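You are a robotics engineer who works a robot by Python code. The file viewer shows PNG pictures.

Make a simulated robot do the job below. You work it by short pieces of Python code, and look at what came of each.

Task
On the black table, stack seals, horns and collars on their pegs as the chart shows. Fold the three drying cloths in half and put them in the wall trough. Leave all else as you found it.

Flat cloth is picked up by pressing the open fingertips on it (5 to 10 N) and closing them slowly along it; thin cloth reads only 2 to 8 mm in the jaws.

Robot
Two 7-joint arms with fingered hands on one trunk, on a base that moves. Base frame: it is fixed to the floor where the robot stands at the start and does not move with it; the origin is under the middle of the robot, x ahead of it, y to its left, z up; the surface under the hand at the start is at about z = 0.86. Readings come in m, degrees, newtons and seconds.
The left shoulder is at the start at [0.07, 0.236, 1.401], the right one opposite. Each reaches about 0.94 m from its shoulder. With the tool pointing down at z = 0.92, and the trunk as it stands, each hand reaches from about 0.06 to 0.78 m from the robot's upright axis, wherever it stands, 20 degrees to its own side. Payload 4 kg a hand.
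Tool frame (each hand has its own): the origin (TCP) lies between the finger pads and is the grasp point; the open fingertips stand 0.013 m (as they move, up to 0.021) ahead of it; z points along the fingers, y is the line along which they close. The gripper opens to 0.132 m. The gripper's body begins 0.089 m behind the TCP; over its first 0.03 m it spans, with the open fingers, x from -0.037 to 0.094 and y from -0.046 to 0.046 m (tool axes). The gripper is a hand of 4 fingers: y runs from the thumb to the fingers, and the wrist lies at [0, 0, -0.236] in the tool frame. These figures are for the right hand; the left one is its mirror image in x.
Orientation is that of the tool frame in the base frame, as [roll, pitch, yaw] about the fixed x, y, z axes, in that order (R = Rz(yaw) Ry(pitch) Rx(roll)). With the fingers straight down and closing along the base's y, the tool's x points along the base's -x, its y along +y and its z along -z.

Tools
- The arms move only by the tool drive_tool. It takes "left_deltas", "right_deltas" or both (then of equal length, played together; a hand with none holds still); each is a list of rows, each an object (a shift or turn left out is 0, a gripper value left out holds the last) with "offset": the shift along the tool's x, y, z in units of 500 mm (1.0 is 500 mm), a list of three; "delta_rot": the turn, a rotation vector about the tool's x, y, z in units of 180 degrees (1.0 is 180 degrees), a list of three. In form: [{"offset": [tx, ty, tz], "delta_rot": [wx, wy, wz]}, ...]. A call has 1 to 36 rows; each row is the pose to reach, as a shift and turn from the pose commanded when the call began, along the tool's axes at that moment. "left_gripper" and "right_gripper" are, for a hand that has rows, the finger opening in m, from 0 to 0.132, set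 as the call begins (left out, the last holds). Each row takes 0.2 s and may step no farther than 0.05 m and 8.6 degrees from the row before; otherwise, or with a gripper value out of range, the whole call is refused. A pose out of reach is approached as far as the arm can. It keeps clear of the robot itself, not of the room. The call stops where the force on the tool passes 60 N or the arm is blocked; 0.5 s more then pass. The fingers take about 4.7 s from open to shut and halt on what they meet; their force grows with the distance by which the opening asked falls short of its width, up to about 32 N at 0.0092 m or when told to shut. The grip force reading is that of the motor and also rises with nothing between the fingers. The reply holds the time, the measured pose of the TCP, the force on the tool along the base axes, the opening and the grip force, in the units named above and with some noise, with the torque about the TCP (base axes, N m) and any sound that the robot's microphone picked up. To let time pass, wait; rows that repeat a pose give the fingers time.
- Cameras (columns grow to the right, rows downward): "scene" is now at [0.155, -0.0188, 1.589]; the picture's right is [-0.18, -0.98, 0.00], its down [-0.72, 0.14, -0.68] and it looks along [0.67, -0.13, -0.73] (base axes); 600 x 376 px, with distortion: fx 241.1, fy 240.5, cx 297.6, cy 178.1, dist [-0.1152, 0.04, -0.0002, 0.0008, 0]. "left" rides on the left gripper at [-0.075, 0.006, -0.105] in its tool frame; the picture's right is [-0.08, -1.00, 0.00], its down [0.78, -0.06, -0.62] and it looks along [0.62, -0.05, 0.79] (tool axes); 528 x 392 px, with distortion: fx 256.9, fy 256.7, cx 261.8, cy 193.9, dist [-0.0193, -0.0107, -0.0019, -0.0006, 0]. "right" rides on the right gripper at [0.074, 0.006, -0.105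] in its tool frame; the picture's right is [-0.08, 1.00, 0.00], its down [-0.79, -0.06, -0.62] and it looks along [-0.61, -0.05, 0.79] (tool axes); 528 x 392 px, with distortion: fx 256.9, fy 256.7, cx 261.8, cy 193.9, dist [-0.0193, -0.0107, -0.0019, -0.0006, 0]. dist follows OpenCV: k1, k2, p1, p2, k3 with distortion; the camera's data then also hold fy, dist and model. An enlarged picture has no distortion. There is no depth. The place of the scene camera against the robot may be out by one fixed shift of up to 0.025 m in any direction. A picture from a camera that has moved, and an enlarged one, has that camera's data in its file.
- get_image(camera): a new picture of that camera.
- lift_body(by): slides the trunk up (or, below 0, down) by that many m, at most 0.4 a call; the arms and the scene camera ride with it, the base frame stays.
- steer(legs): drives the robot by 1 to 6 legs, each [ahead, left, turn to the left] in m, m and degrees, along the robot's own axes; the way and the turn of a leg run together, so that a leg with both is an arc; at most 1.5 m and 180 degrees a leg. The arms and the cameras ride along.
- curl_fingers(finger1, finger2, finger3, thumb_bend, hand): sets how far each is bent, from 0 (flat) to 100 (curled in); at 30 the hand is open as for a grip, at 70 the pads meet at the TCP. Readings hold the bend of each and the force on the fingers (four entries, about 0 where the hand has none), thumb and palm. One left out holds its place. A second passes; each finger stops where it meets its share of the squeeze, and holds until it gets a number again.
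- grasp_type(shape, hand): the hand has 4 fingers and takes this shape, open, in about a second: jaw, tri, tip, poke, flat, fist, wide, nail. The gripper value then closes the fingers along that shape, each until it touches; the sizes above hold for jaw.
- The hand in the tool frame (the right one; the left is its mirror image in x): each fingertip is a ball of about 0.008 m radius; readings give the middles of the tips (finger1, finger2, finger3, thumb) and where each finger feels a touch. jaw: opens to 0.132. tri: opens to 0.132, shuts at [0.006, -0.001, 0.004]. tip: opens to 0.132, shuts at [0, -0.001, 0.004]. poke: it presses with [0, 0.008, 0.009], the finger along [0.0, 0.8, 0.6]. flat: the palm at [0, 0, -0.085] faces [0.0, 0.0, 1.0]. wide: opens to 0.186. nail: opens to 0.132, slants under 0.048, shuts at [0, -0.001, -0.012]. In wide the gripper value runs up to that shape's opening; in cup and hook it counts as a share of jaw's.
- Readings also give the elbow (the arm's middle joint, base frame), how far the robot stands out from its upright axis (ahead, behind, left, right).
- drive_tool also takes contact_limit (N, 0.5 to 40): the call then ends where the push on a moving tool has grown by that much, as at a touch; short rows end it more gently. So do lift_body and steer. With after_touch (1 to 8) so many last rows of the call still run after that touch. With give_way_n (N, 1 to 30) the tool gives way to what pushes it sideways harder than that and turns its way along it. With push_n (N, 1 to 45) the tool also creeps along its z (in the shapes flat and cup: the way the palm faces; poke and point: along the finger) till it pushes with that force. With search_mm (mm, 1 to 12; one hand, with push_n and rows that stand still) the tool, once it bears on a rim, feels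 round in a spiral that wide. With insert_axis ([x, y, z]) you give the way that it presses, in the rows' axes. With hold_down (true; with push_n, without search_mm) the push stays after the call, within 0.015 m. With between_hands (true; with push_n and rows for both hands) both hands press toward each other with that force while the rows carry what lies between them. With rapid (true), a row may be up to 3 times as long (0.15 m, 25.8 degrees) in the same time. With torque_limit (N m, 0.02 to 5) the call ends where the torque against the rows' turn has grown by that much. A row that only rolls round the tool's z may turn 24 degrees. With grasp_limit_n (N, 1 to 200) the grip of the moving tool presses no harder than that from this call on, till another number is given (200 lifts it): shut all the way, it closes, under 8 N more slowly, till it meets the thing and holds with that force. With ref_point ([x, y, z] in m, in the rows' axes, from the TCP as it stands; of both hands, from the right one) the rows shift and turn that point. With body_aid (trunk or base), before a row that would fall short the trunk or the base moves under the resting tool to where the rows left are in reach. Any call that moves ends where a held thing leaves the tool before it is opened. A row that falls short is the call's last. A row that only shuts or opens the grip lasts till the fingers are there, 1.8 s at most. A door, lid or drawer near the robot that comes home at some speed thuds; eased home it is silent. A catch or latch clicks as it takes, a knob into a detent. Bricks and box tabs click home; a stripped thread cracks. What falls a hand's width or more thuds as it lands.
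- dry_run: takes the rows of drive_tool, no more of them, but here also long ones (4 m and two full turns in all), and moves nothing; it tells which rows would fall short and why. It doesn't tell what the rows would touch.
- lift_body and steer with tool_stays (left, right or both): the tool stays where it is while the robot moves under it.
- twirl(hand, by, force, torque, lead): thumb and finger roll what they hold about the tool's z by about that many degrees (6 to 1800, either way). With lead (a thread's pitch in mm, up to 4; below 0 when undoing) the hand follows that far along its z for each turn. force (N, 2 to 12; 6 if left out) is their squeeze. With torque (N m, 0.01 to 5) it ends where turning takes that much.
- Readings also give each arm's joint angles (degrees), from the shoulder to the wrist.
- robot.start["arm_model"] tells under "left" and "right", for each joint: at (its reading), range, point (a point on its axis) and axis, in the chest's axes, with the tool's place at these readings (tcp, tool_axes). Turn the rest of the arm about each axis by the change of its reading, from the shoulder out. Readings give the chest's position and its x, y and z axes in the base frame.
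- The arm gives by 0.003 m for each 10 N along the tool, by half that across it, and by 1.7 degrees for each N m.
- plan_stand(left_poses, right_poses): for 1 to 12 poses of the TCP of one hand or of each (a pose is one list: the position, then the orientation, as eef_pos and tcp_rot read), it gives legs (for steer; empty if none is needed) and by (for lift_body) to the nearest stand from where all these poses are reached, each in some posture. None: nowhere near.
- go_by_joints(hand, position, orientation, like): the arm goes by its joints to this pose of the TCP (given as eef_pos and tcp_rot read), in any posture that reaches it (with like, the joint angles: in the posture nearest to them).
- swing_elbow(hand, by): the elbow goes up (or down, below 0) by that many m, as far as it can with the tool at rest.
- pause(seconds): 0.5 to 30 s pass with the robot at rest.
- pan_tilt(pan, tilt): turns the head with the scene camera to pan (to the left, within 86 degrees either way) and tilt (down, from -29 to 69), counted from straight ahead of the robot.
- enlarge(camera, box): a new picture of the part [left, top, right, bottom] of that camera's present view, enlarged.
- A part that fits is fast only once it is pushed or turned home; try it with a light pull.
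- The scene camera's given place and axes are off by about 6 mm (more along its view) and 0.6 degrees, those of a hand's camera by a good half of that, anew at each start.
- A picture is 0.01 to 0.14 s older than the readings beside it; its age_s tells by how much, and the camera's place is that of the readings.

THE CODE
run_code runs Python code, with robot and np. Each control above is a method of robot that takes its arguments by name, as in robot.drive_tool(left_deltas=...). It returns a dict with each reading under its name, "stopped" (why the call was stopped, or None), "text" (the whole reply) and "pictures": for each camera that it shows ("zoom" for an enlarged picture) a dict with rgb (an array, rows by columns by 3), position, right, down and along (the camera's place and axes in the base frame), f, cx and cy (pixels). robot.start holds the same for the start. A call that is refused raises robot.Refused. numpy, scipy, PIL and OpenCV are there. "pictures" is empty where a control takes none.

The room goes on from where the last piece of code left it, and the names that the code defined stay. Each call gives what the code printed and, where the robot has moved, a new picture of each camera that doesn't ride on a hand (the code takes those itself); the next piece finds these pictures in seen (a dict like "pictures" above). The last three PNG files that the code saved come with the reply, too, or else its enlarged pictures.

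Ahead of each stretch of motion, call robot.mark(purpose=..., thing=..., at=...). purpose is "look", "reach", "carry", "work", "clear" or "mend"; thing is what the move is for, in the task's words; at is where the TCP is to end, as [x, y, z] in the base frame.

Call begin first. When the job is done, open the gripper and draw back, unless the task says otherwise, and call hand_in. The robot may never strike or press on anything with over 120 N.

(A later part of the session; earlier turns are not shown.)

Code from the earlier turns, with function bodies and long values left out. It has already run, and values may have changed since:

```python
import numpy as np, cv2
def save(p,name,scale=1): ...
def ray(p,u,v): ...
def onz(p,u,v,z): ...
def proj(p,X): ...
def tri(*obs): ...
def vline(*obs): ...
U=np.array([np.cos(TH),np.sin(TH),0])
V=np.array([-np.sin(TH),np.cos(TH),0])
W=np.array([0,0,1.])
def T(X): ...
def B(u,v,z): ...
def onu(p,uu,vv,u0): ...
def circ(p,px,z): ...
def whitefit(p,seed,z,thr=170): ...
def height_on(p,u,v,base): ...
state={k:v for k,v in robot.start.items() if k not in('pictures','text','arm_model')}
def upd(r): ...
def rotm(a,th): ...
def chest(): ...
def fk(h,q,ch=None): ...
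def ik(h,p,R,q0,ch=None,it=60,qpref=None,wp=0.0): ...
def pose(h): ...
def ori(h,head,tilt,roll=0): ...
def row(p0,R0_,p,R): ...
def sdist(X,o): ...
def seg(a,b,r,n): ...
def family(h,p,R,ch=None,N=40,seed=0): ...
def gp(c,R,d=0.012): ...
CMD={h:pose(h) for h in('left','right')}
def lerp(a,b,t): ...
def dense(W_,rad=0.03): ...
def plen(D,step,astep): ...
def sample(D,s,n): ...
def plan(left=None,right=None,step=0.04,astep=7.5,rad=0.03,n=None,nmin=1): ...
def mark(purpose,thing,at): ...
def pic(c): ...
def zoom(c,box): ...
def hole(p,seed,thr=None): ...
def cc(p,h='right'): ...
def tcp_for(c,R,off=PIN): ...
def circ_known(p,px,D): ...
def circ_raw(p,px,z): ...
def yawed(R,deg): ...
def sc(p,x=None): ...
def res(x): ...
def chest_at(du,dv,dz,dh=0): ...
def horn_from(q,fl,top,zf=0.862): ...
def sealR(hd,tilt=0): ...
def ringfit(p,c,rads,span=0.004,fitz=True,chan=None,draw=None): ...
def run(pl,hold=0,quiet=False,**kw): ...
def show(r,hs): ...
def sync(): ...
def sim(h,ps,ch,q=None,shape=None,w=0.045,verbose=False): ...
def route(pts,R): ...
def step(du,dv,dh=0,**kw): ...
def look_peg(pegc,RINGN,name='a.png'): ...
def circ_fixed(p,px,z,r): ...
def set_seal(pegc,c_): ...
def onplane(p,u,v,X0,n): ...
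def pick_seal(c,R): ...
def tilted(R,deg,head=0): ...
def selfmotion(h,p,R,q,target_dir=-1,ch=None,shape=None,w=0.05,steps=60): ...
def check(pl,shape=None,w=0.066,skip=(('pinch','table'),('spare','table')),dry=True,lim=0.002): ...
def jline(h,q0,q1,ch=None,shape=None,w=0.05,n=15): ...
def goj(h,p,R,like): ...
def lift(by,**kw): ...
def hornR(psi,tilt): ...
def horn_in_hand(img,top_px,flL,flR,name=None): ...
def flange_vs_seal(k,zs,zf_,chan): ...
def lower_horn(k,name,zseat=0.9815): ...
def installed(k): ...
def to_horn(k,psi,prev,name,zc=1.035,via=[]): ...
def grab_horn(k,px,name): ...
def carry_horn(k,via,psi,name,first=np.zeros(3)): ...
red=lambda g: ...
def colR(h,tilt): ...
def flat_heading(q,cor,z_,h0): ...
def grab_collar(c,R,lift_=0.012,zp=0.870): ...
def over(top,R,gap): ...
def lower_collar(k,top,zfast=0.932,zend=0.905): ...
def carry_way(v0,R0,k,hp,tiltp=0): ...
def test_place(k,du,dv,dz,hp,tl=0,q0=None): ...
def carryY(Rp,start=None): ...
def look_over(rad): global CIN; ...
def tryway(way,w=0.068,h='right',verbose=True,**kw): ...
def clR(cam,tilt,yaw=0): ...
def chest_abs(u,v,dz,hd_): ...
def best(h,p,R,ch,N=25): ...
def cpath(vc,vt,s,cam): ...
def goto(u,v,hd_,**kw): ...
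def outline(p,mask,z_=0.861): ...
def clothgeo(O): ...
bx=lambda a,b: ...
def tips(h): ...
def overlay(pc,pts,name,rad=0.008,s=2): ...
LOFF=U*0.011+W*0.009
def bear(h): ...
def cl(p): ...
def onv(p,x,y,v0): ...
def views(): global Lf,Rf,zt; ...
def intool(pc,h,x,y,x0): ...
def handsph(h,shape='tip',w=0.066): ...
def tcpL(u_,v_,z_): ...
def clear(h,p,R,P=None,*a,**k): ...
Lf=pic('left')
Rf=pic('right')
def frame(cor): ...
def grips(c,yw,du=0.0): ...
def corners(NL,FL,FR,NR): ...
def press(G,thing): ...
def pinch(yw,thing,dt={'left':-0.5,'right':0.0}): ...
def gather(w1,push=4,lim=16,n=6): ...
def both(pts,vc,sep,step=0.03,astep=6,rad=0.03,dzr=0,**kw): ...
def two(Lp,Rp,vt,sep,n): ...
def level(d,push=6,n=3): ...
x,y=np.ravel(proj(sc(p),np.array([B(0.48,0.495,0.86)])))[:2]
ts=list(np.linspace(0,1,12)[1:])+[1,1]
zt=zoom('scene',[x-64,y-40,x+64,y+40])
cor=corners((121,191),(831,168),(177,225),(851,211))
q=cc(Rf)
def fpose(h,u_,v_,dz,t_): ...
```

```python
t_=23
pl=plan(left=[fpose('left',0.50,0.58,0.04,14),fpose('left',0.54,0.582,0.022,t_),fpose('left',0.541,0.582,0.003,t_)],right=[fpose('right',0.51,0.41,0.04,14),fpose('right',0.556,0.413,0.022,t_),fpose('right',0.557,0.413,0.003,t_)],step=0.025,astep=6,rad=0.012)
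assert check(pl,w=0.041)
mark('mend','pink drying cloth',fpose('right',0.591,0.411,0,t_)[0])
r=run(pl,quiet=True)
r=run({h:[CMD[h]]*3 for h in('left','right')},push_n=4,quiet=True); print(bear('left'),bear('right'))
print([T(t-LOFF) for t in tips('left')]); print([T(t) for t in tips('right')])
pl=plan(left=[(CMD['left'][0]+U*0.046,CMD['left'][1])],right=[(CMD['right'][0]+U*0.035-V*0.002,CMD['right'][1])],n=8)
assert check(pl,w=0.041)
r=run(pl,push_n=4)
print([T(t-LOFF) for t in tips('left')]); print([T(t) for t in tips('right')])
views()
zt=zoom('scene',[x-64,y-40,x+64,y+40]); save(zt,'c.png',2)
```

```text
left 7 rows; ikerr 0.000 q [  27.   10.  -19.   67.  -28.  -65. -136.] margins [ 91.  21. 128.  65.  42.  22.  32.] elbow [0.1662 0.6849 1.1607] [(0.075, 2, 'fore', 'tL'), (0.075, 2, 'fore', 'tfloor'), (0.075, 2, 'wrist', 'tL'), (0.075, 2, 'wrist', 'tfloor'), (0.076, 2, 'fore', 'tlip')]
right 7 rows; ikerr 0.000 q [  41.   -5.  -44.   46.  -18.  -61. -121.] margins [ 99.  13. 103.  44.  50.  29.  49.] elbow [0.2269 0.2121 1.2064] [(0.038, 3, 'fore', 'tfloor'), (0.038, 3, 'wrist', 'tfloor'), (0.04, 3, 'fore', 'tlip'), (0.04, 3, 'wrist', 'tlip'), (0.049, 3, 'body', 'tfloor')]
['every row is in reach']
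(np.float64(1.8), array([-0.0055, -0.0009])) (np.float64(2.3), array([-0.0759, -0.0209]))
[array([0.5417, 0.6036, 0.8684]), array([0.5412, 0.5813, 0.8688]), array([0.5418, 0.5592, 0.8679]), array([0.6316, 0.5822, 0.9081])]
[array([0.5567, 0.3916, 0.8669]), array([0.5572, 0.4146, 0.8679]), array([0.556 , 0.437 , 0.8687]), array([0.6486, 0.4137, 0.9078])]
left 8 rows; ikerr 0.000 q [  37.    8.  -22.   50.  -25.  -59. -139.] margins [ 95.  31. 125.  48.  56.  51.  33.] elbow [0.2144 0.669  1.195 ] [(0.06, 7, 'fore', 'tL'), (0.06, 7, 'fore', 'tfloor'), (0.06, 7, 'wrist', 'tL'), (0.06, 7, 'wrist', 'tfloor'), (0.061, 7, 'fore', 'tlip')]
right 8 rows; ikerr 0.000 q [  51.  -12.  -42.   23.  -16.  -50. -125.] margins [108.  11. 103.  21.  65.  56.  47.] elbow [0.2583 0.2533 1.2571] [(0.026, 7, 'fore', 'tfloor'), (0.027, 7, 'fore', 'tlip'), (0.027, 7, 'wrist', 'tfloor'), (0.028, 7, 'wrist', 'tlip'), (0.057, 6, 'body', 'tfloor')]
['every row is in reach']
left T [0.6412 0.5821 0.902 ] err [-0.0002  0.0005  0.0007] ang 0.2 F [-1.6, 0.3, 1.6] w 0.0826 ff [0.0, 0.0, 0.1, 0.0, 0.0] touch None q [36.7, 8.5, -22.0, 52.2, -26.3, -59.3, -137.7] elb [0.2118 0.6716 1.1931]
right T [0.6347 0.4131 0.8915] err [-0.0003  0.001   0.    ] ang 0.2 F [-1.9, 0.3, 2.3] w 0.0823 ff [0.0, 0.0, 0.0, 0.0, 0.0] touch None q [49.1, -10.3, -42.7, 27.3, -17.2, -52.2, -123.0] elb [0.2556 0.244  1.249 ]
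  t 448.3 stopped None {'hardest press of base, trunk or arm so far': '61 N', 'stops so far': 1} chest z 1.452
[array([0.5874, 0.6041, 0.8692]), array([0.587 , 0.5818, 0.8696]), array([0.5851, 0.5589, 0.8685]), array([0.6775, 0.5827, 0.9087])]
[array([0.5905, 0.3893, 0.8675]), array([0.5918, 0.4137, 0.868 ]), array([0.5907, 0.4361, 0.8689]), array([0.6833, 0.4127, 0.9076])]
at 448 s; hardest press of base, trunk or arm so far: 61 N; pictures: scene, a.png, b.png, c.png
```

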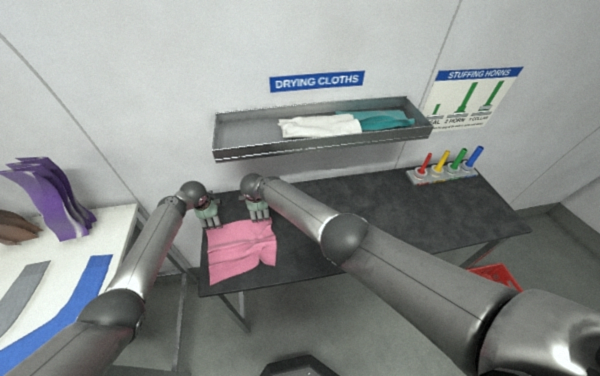

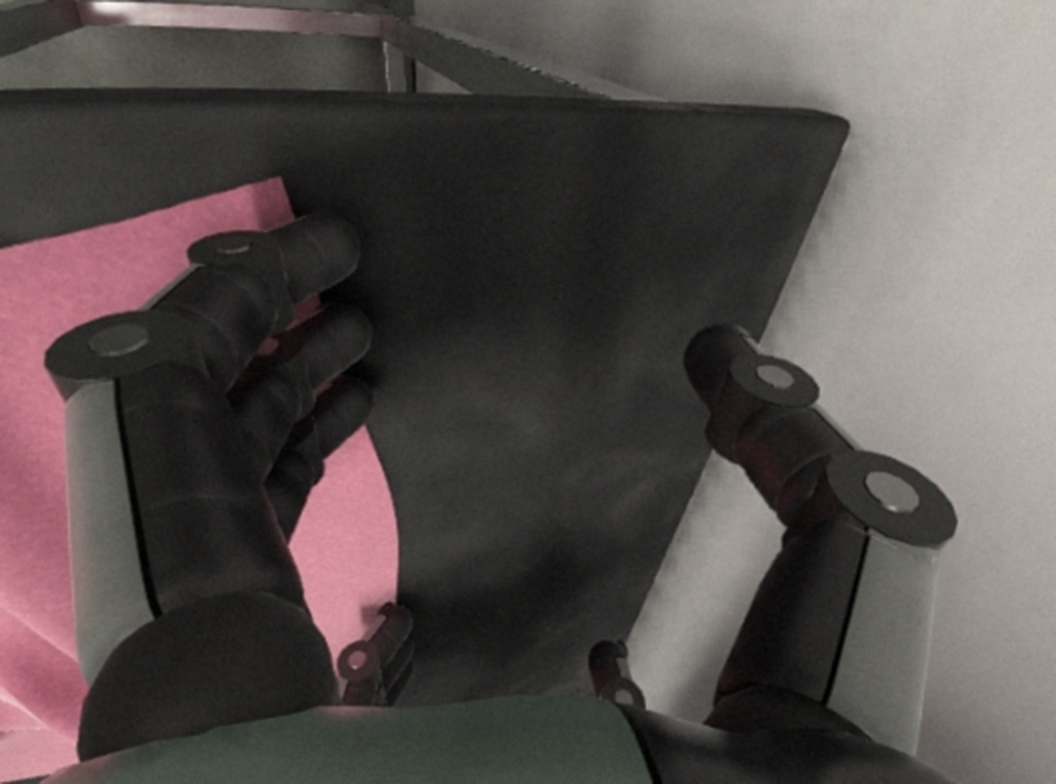

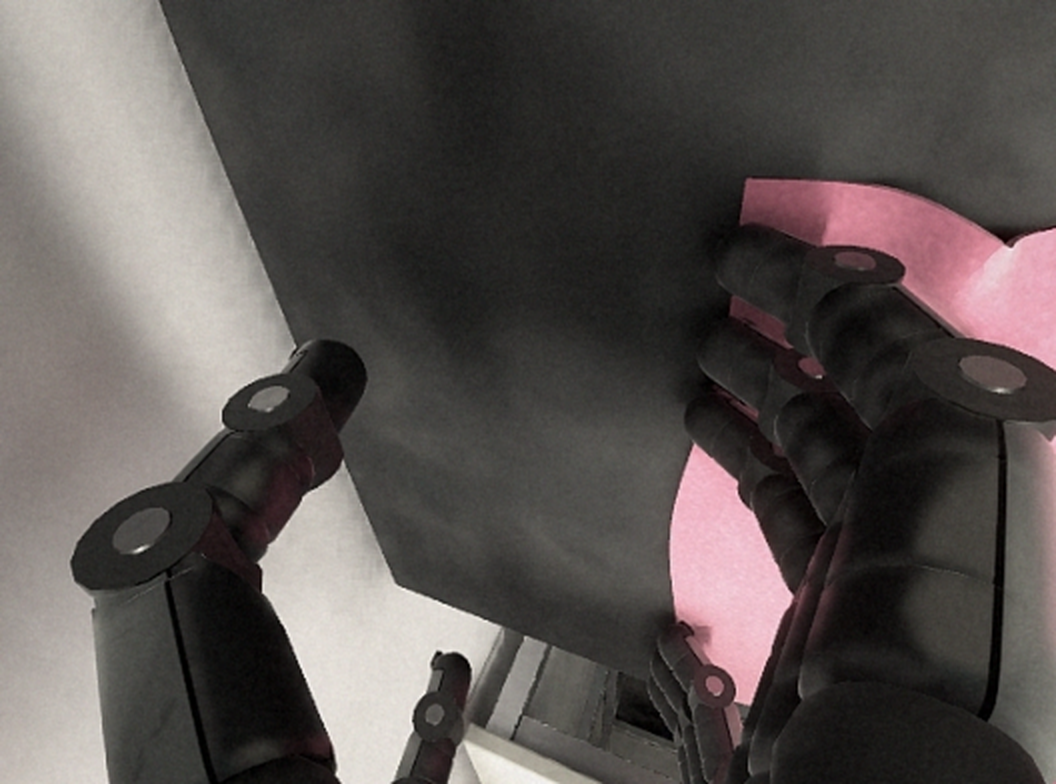

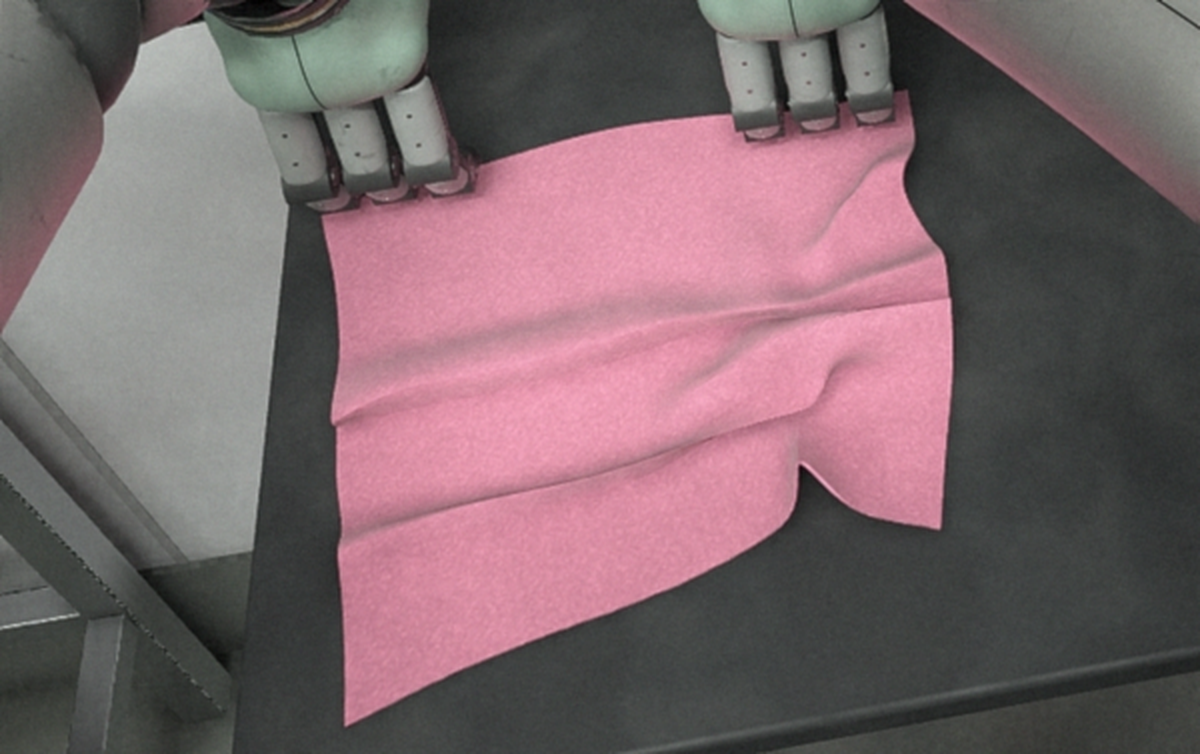

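```python
qs=sc(zt)
for nm,(x_,y_,z_) in dict(Lridge=(332,422,0.875),mid=(600,345,0.872),Rridge=(800,305,0.872),Rend=(940,250,0.872),R2=(950,298,0.872),NL=(345,725,0.86),NR=(940,529,0.86),FR=(906,90,0.86)).items(): print(nm,T(onz(qs,x_/2,y_/2,z_))+[0.007,0.002,0])
pl=plan(left=[(CMD['left'][0]+W*0.025-U*0.012,CMD['left'][1]),(B(0.54,0.575,0.915)+LOFF,clR('out',10)),(B(0.478,0.57,0.905)+LOFF,clR('out',0))],right=[(CMD['right'][0]+W*0.02-U*0.018,CMD['right'][1]),(B(0.54,0.413,0.915),clR('out',13)),(B(0.49,0.412,0.905),clR('out',-0.7))],step=0.03,astep=6,rad=0.02)
assert check(pl,w=0.041)
mark('reach','pink drying cloth',B(0.49,0.412,0.873))
r=run(pl,left_gripper=0.06,right_gripper=0.06)
views()
```

```text
Lridge [0.476  0.6051 0.875 ]
mid [0.4916 0.506  0.872 ]
Rridge [0.4951 0.4282 0.872 ]
Rend [0.5094 0.3711 0.872 ]
R2 [0.4877 0.3696 0.872 ]
NL [0.3688 0.5968 0.86  ]
NR [0.4013 0.3843 0.86  ]
FR [0.5955 0.3769 0.86  ]
left 7 rows; ikerr 0.000 q [  24.   -4.    5.   70.  -50.  -97. -134.] margins [ 90.  19. 126.  53.  34.  18.  35.] elbow [0.1537 0.6124 1.1493] [(0.056, 0, 'fore', 'tL'), (0.056, 0, 'fore', 'tfloor'), (0.056, 0, 'wrist', 'tL'), (0.056, 0, 'wrist', 'tfloor'), (0.057, 0, 'fore', 'tlip')]
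right 7 rows; ikerr 0.000 q [  34.  -11.  -18.   52.  -41.  -88. -117.] margins [100.  12. 104.  33.  43.  27.  51.] elbow [0.198  0.2398 1.1881] [(0.023, 0, 'fore', 'tfloor'), (0.023, 0, 'wrist', 'tfloor'), (0.024, 0, 'fore', 'tlip'), (0.024, 0, 'wrist', 'tlip'), (0.046, 1, 'body', 'tfloor')]
['every row is in reach']
left T [0.4888 0.5694 0.9115] err [-0.0002 -0.0006 -0.0025] ang 0.3 F [-0.4, 0.2, -0.2] w 0.06 ff [0.0, 0.0, 0.0, 0.0, 0.0] touch None q [23.1, -3.8, 4.2, 72.4, -48.6, -97.0, -134.5] elb [0.1478 0.611  1.1458]
right T [0.49   0.4107 0.9038] err [-0.     -0.0013 -0.0012] ang 0.4 F [0.0, -0.7, -0.9] w 0.0598 ff [0.0, 0.0, 0.0, 0.0, 0.1] touch None q [32.8, -10.9, -18.2, 54.0, -43.3, -88.0, -115.5] elb [0.1941 0.2366 1.184 ]
  t 450.3 stopped None {'hardest press of base, trunk or arm so far': '61 N', 'stops so far': 1} chest z 1.4524
at 450 s; hardest press of base, trunk or arm so far: 61 N; pictures: scene, a.png, b.png
```

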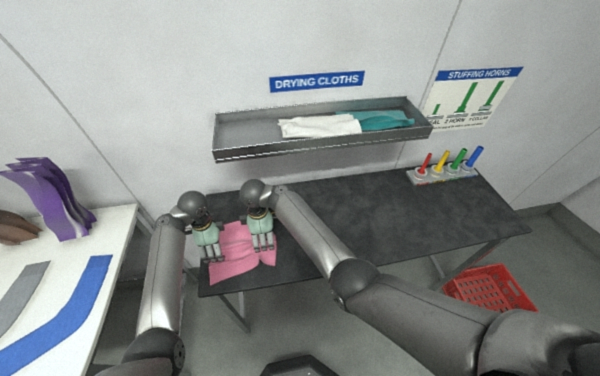

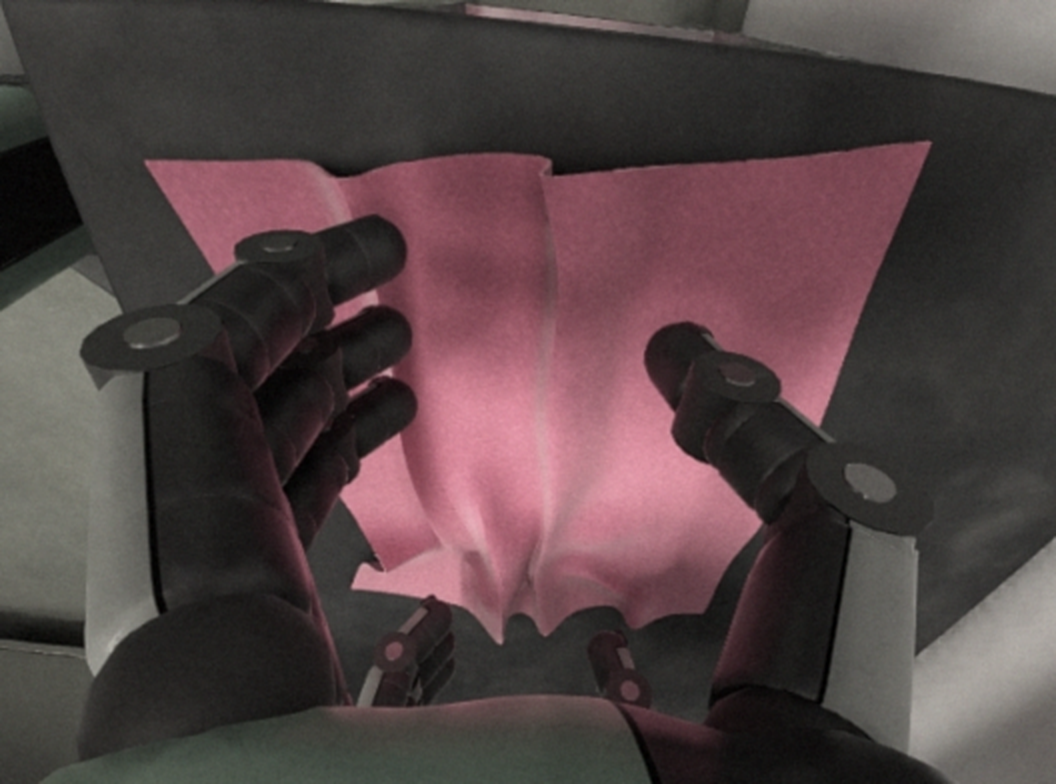

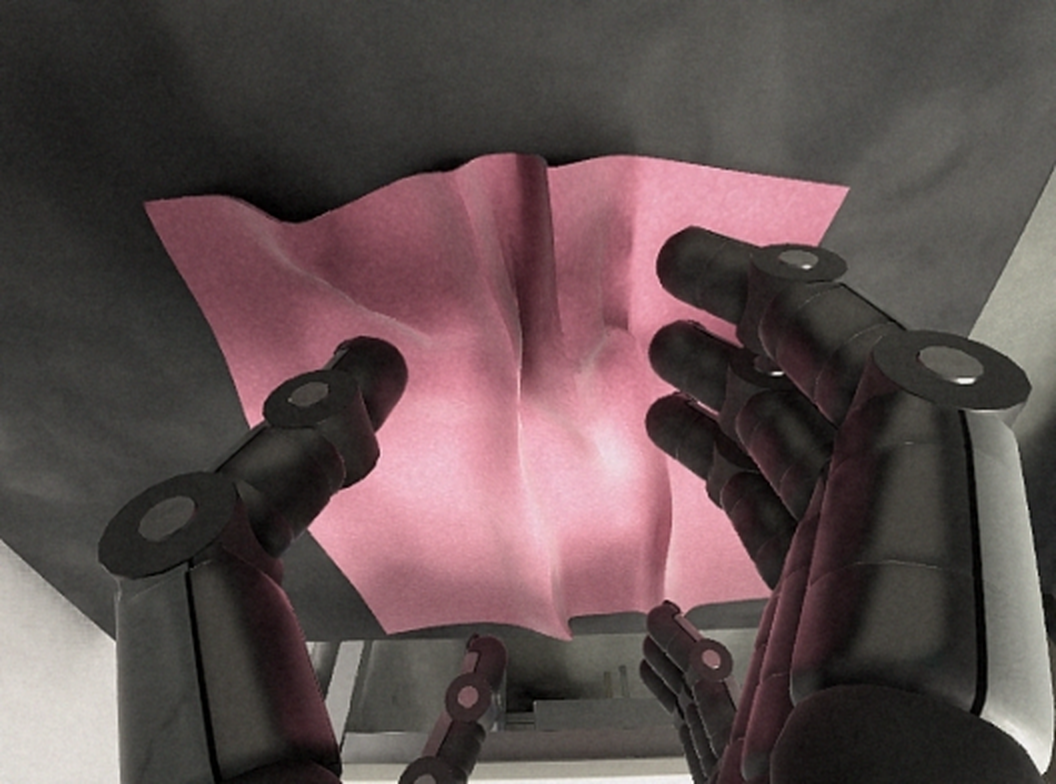

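```python
ql,qr=cl(Lf),cc(Rf)
def t2(a,b): 
    return tri([(ql,a[0]/2-.25,a[1]/2-.25),(qr,b[0]/2-.25,b[1]/2-.25)])
for nm,a,b in [('R2',(500,644),(549,166)),('Rmain',(545,637),(452,170)),('Rfar',(628,628),(297,221)),('FR',(705,613),(144,202)),('Lmain',(545,177),(570,641)),('Lnear',(340,178),(655,612)),('FL',(931,141),(386,634))]:
    try:
        o=t2(a,b); print(nm,T(o[0]) if isinstance(o,tuple) else T(o),o[1:] if isinstance(o,tuple) else '')
    except Exception as e: print(nm,e)
print(np.round(corners((144,160),(931,141),(144,202),(851,187)),4))
z1=zoom('left',[160,240,370,340]); save(z1,'a.png',2)
z2=zoom('right',[170,260,400,340]); save(z2,'b.png',2)
z3=zoom('right',[120,60,360,250]); save(z3,'c.png',2)
```

```text
R2 not enough values to unpack (expected 3, got 2)
Rmain not enough values to unpack (expected 3, got 2)
Rfar not enough values to unpack (expected 3, got 2)
FR not enough values to unpack (expected 3, got 2)
Lmain not enough values to unpack (expected 3, got 2)
Lnear not enough values to unpack (expected 3, got 2)
FL not enough values to unpack (expected 3, got 2)
[[0.5854 0.6214]
 [0.5932 0.376 ]
 [0.4001 0.3865]
 [0.3723 0.6002]]
at 450 s; hardest press of base, trunk or arm so far: 61 N; pictures: a.png, b.png, c.png
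```

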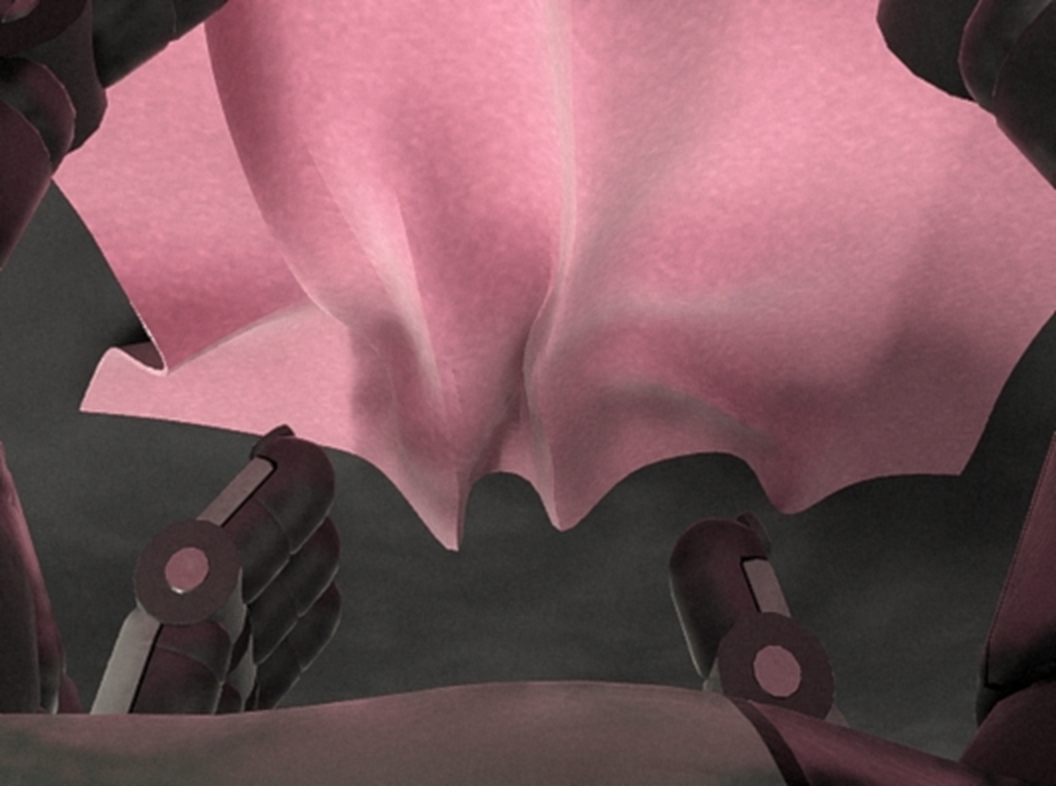

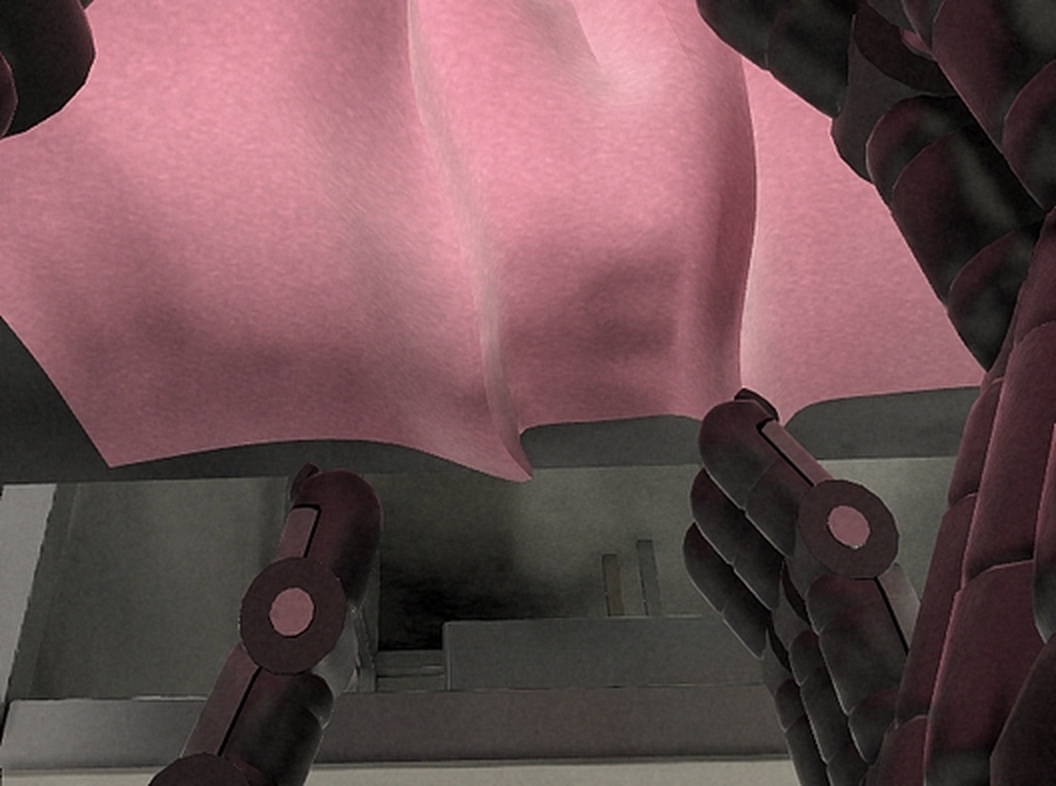

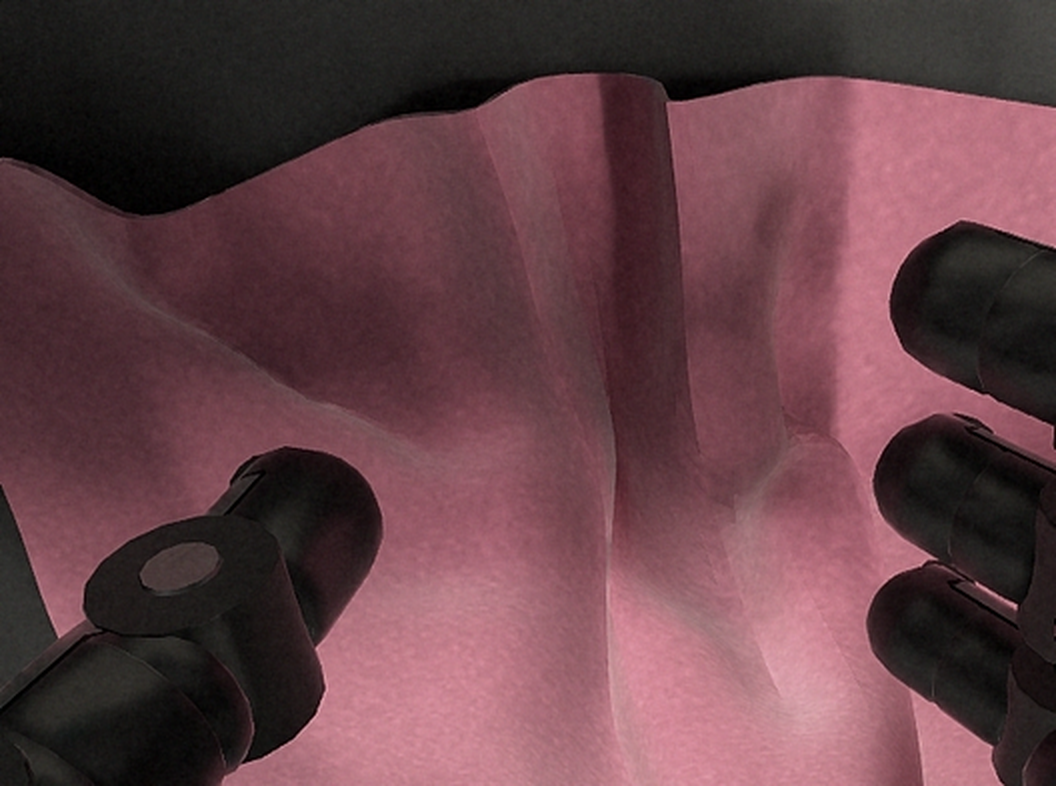

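```python
def t2(a,b):
    X,e=tri((ql,a[0]/2-.25,a[1]/2-.25),(qr,b[0]/2-.25,b[1]/2-.25)); return T(X),np.round(e,4)
for nm,a,b in [('R2',(500,644),(549,166)),('Rmain',(545,637),(452,170)),('Rfar',(628,628),(297,221)),('FR',(705,613),(144,202)),('NR',(352,590),(851,187)),('Lmain',(545,177),(570,641)),('Lnear',(340,178),(655,612)),('FL',(931,141),(386,634))]:
    print(nm,*t2(a,b))
# right edge profile from the left camera, v taken from a rough model
q1=cl(z1)
pts=[(80,410),(250,430),(360,458),(410,510),(455,550),(466,490),(490,471),(530,482),(562,530),(620,478),(720,452),(755,465),(790,513),(860,480),(960,473)]
vs=[0.3865,0.379,0.373,0.372,0.372,0.371,0.371,0.372,0.374,0.374,0.376,0.379,0.383,0.378,0.376]
P=np.array([T(onv(q1,a/2,b/2,v_)) for (a,b),v_ in zip(pts,vs)]); s=np.r_[0,np.cumsum(np.linalg.norm(np.diff(P,axis=0),axis=1))]
for a,b in zip(P,s): print(np.round(a,3),round(b,3))
```

```text
R2 [0.4817 0.3707 0.8781] [0.0007 0.0007]
Rmain [0.5052 0.371  0.8739] [0.0001 0.0001]
Rfar [0.5478 0.3809 0.8723] [0.0009 0.0009]
FR [0.5947 0.3763 0.8599] [0.0012 0.0012]
NR [0.4007 0.3864 0.8598] [0.0006 0.0006]
Lmain [0.481  0.6071 0.8744] [0.0002 0.0002]
Lnear [0.4315 0.6009 0.8653] [0.0043 0.0043]
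FL [0.5853 0.6214 0.8599] [0.0002 0.0002]
[0.401 0.387 0.859] 0.0
[0.436 0.379 0.858] 0.036
[0.46  0.373 0.86 ] 0.061
[0.472 0.372 0.871] 0.077
[0.482 0.372 0.879] 0.09
[0.484 0.371 0.865] 0.104
[0.489 0.371 0.861] 0.111
[0.498 0.372 0.864] 0.12
[0.504 0.374 0.875] 0.133
[0.518 0.374 0.863] 0.151
[0.541 0.376 0.857] 0.175
[0.547 0.379 0.862] 0.183
[0.552 0.383 0.874] 0.197
[0.571 0.378 0.864] 0.219
[0.595 0.376 0.861] 0.244
at 450 s; hardest press of base, trunk or arm so far: 61 N; pictures: none, as the robot has not moved
```

```python
print('L crest',[np.round(T(onz(ql,a/2,b/2,0.874)),3) for a,b in [(552,230),(556,290),(548,360),(545,440),(549,500)]])
print('R crest',[np.round(T(onz(qr,a/2,b/2,0.873)),3) for a,b in [(480,245),(505,310),(521,370),(519,420),(523,490)]])
G={'left':(B(0.475,0.567,0.873)+LOFF,clR('out',0.0)),'right':(B(0.486,0.423,0.873),clR('out',-0.6))}
mark('reach','pink drying cloth',G['right'][0])
r=run({h:[(G[h][0]+W*dz,G[h][1]) for dz in (0.028,0.022,0.016,0.008,0.002)] for h in G},quiet=True,left_gripper=0.04,right_gripper=0.04)
r=run({h:[CMD[h]]*3 for h in G},push_n=5)
print(bear('left'),bear('right'))
print([T(t-LOFF) for t in tips('left')]); print([T(t) for t in tips('right')])
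views()
```

```text
L crest [array([0.484, 0.594, 0.874]), array([0.487, 0.576, 0.874]), array([0.488, 0.552, 0.874]), array([0.49 , 0.517, 0.874]), array([0.495, 0.484, 0.874])]
R crest [array([0.501, 0.39 , 0.873]), array([0.496, 0.41 , 0.873]), array([0.493, 0.432, 0.873]), array([0.496, 0.452, 0.873]), array([0.497, 0.488, 0.873])]
left T [0.487  0.5666 0.8822] err [ 0.0007  0.0001 -0.0023] ang 0.1 F [-1.0, -0.4, 6.3] w 0.0401 ff [0.0, 0.0, 0.0, 0.0, 0.0] touch None q [23.3, -0.6, -1.1, 67.5, -46.5, -90.4, -132.6] elb [0.149  0.6274 1.1469]
right T [0.4857 0.422  0.8733] err [-0.0011  0.0002 -0.003 ] ang 0.6 F [-1.2, -1.3, 4.8] w 0.0394 ff [0.0, 0.1, 0.0, 0.0, 0.0] touch None q [34.6, -11.1, -23.6, 46.6, -36.1, -81.6, -118.3] elb [0.2008 0.2395 1.191 ]
  t 453.1 stopped None {'hardest press of base, trunk or arm so far': '61 N', 'stops so far': 1} chest z 1.4529
(np.float64(6.3), array([0.0094, 0.0015])) (np.float64(4.8), array([-0.0399,  0.0253]))
[array([0.4488, 0.5896, 0.868 ]), array([0.4483, 0.5663, 0.8684]), array([0.4485, 0.5437, 0.868 ]), array([0.5045, 0.5669, 0.8698])]
[array([0.4587, 0.3984, 0.8686]), array([0.4575, 0.4213, 0.8683]), array([0.4571, 0.4451, 0.8686]), array([0.5148, 0.4222, 0.8707])]
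at 453 s; hardest press of base, trunk or arm so far: 61 N; pictures: scene, a.png, b.png
```

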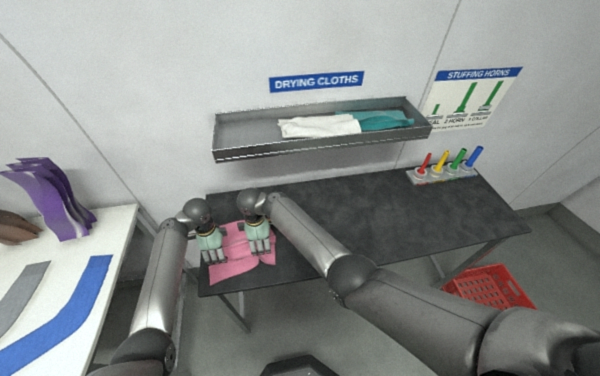

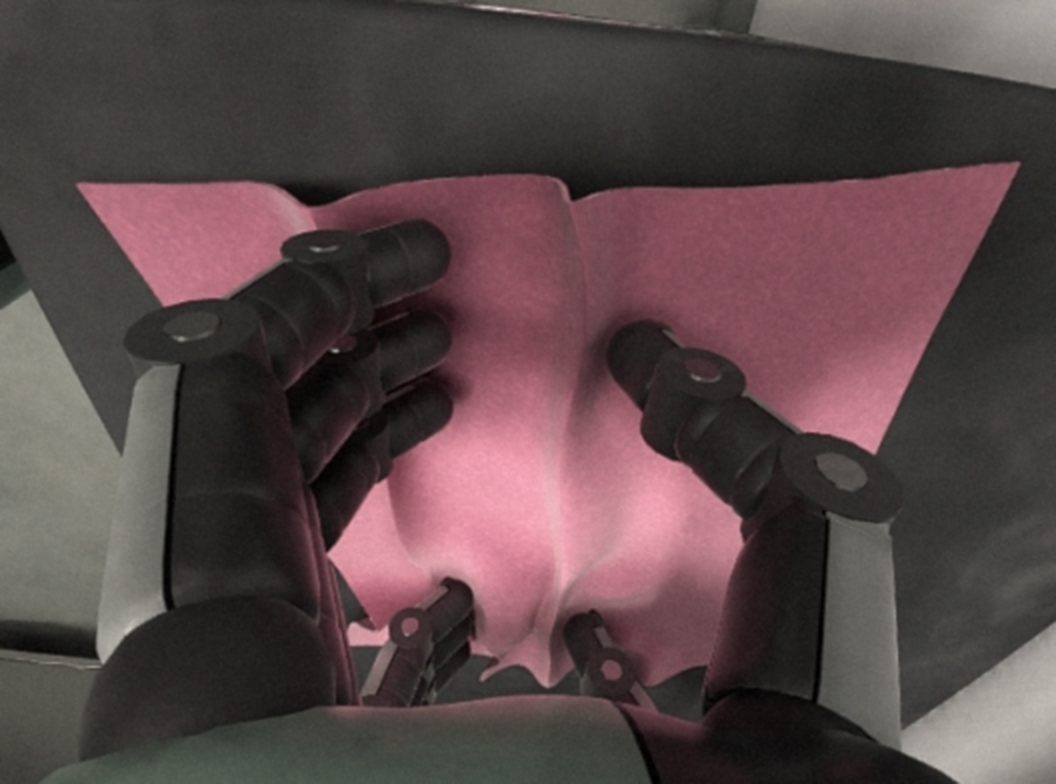

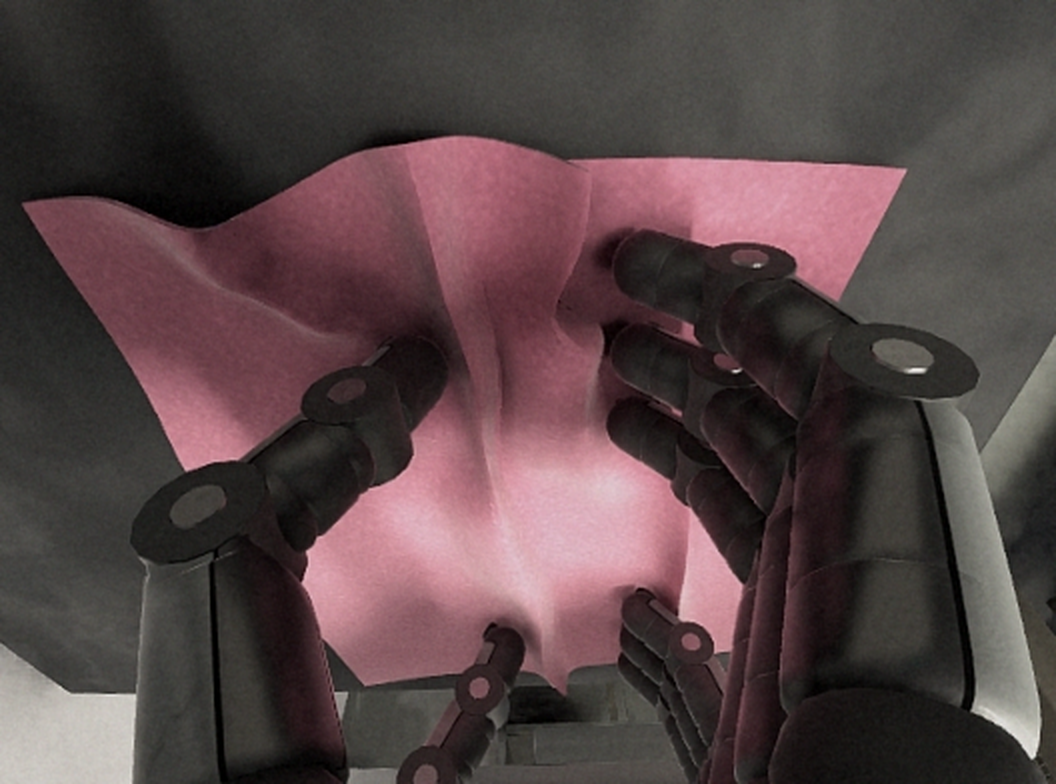

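```python
p0,R0=CMD['right']
pl={'right':[(p0+W*0.012+U*0.001,R0),(p0+W*0.017+U*0.004,R0),(p0+W*0.015+U*0.0075,R0),(p0+W*0.006+U*0.008,R0),(p0+U*0.008,R0)]}
r=run({'right':pl['right'][:1]},quiet=True)
r=run({'right':pl['right'][1:]},quiet=True,right_gripper=0.026)
r=run({h:[CMD[h]]*2 for h in G},push_n=5)
print(bear('left'),bear('right'))
print([T(t-LOFF) for t in tips('left')]); print([T(t) for t in tips('right')])
views()
```

```text
left T [0.4866 0.5667 0.8823] err [-0.0004  0.     -0.0001] ang 0.3 F [-1.1, -0.4, 3.6] w 0.0406 ff [0.0, 0.0, 0.0, 0.0, 0.0] touch None q [23.2, -0.6, -1.0, 67.7, -46.6, -90.4, -132.7] elb [0.1482 0.6271 1.146 ]
right T [0.4942 0.4218 0.8728] err [ 0.0001 -0.0003 -0.0005] ang 0.1 F [-1.2, -0.3, 7.3] w 0.0262 ff [0.0, 0.0, 0.0, 0.0, 0.1] touch None q [36.6, -11.2, -24.1, 43.5, -35.4, -79.9, -118.6] elb [0.2097 0.2411 1.1989]
  t 456.1 stopped None {'hardest press of base, trunk or arm so far': '61 N', 'stops so far': 1} chest z 1.4527
(np.float64(3.6), array([ 0.0383, -0.0108])) (np.float64(7.3), array([-0.0121,  0.0147]))
[array([0.4484, 0.5896, 0.868 ]), array([0.4479, 0.5663, 0.8685]), array([0.4481, 0.5437, 0.8681]), array([0.5053, 0.5667, 0.8698])]
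[array([0.4731, 0.3995, 0.8688]), array([0.4731, 0.4221, 0.8674]), array([0.473 , 0.4445, 0.8677]), array([0.5166, 0.4216, 0.8693])]
at 456 s; hardest press of base, trunk or arm so far: 61 N; pictures: scene, a.png, b.png
```

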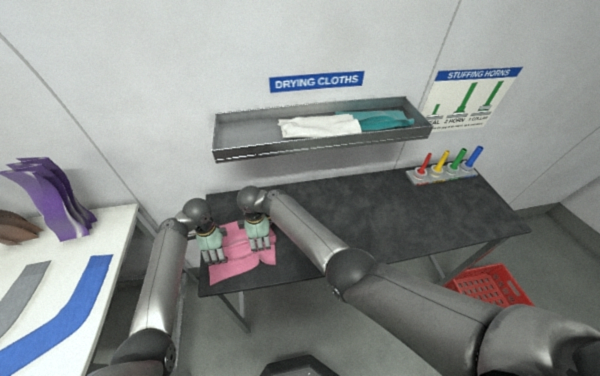

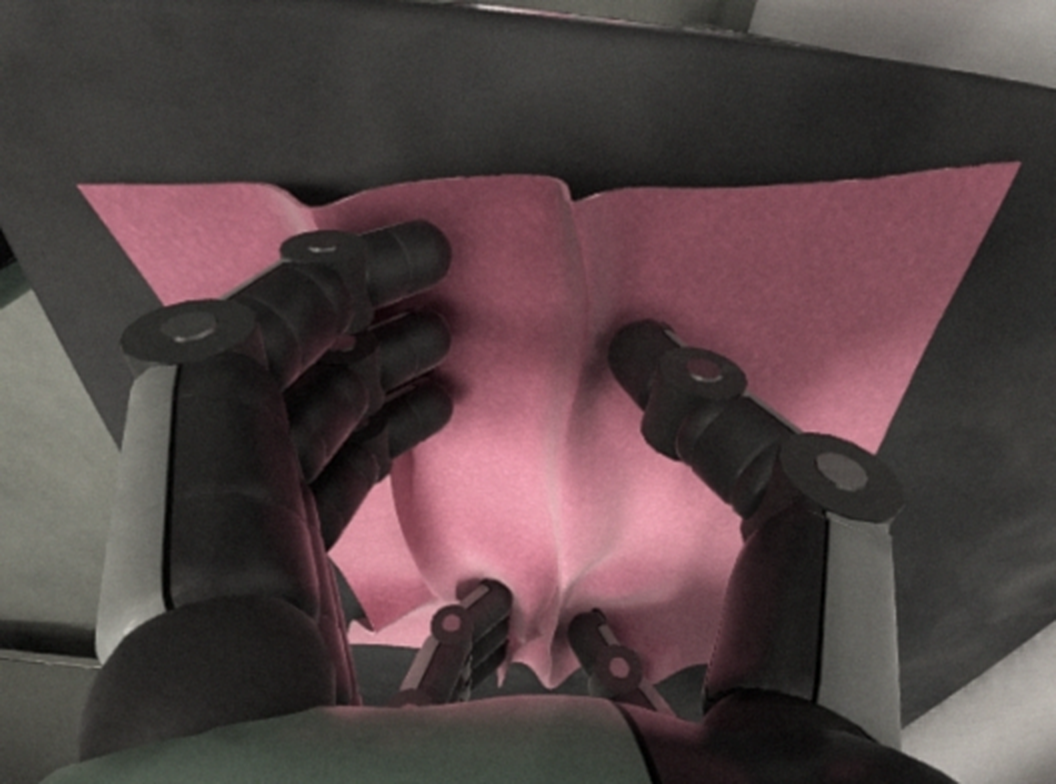

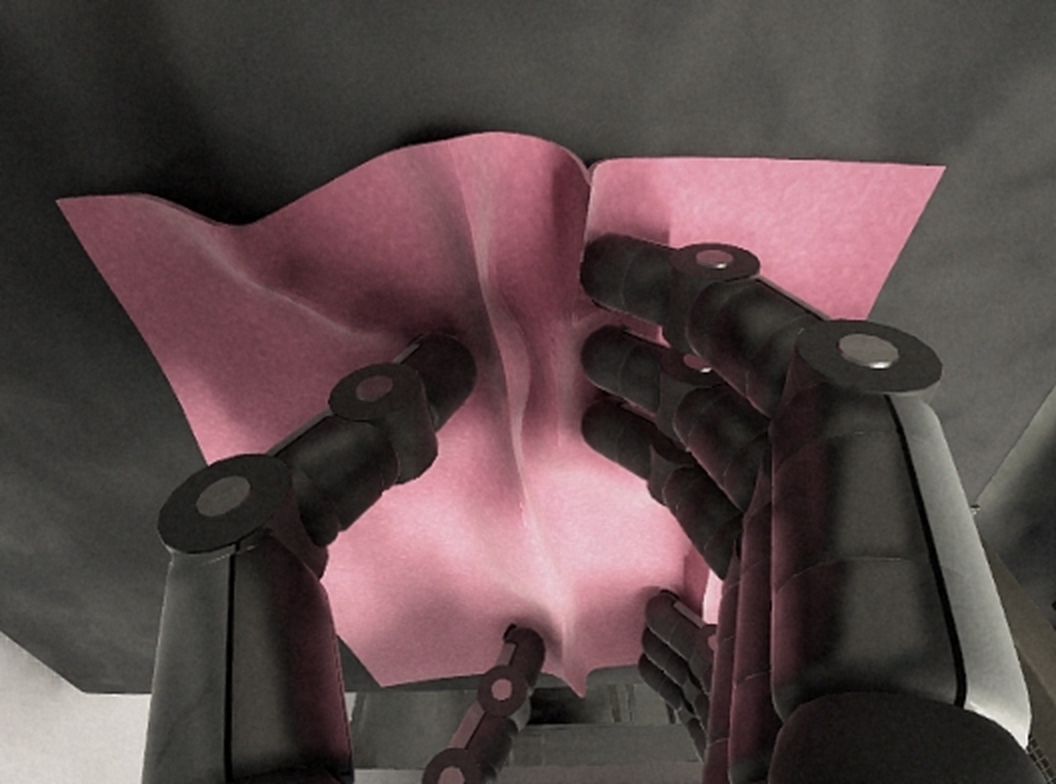

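```python
mark('work','pink drying cloth',CMD['right'][0]+U*0.004)
ts=[0.1,0.28,0.46,0.64,0.82,1,1,1]
r=run({h:[(CMD[h][0]+U*s_*t,rotm(V,-np.radians(d_))@CMD[h][1]) for t in ts] for h,s_,d_ in(('left',0.011,0.4),('right',0.004,0.0))},push_n=5,left_gripper=0.003,right_gripper=0.003,grasp_limit_n=14)
print(bear('left'),bear('right'),state['left_finger_force'],state['right_finger_force'])
print(state['left_fingertips'],state['left_bend']); print(state['right_fingertips'],state['right_bend'])
views()
```

```text
left T [0.4967 0.5667 0.8814] err [-0.0009  0.0001 -0.0009] ang 0.5 F [-0.5, 0.2, 3.2] w 0.0108 ff [0.1, 0.0, 0.1, 0.0, 0.0] touch None q [25.1, 0.0, -2.2, 64.9, -45.6, -89.0, -132.6] elb [0.1587 0.6307 1.152 ]
right T [0.4986 0.4216 0.8718] err [ 0.0005 -0.0002 -0.001 ] ang 0.1 F [-0.5, -0.8, 3.8] w 0.0072 ff [0.0, 0.0, 0.0, 0.0, 0.0] touch None q [37.8, -11.5, -24.3, 41.4, -34.8, -78.9, -119.3] elb [0.2146 0.2428 1.2039]
  t 458.2 stopped None {'hardest press of base, trunk or arm so far': '61 N', 'stops so far': 1} chest z 1.4527
(np.float64(3.2), array([-0.0107,  0.0078])) (np.float64(3.8), array([-0.01  , -0.0043])) 14.0 14.3
[[-0.023, 0.0238, 0.0043], [-0.0004, 0.0084, 0.0042], [0.0223, 0.0035, 0.0027], [-0.0001, -0.0093, 0.0004]] [61.0, 70.0, 72.0, 68.0]
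[[0.0228, 0.0032, 0.0035], [0.0, 0.0108, 0.0047], [-0.0227, 0.0087, 0.0032], [0.0001, -0.0068, 0.0017]] [73.0, 69.0, 70.0, 69.0]
at 459 s; hardest press of base, trunk or arm so far: 61 N; pictures: scene, a.png, b.png
```

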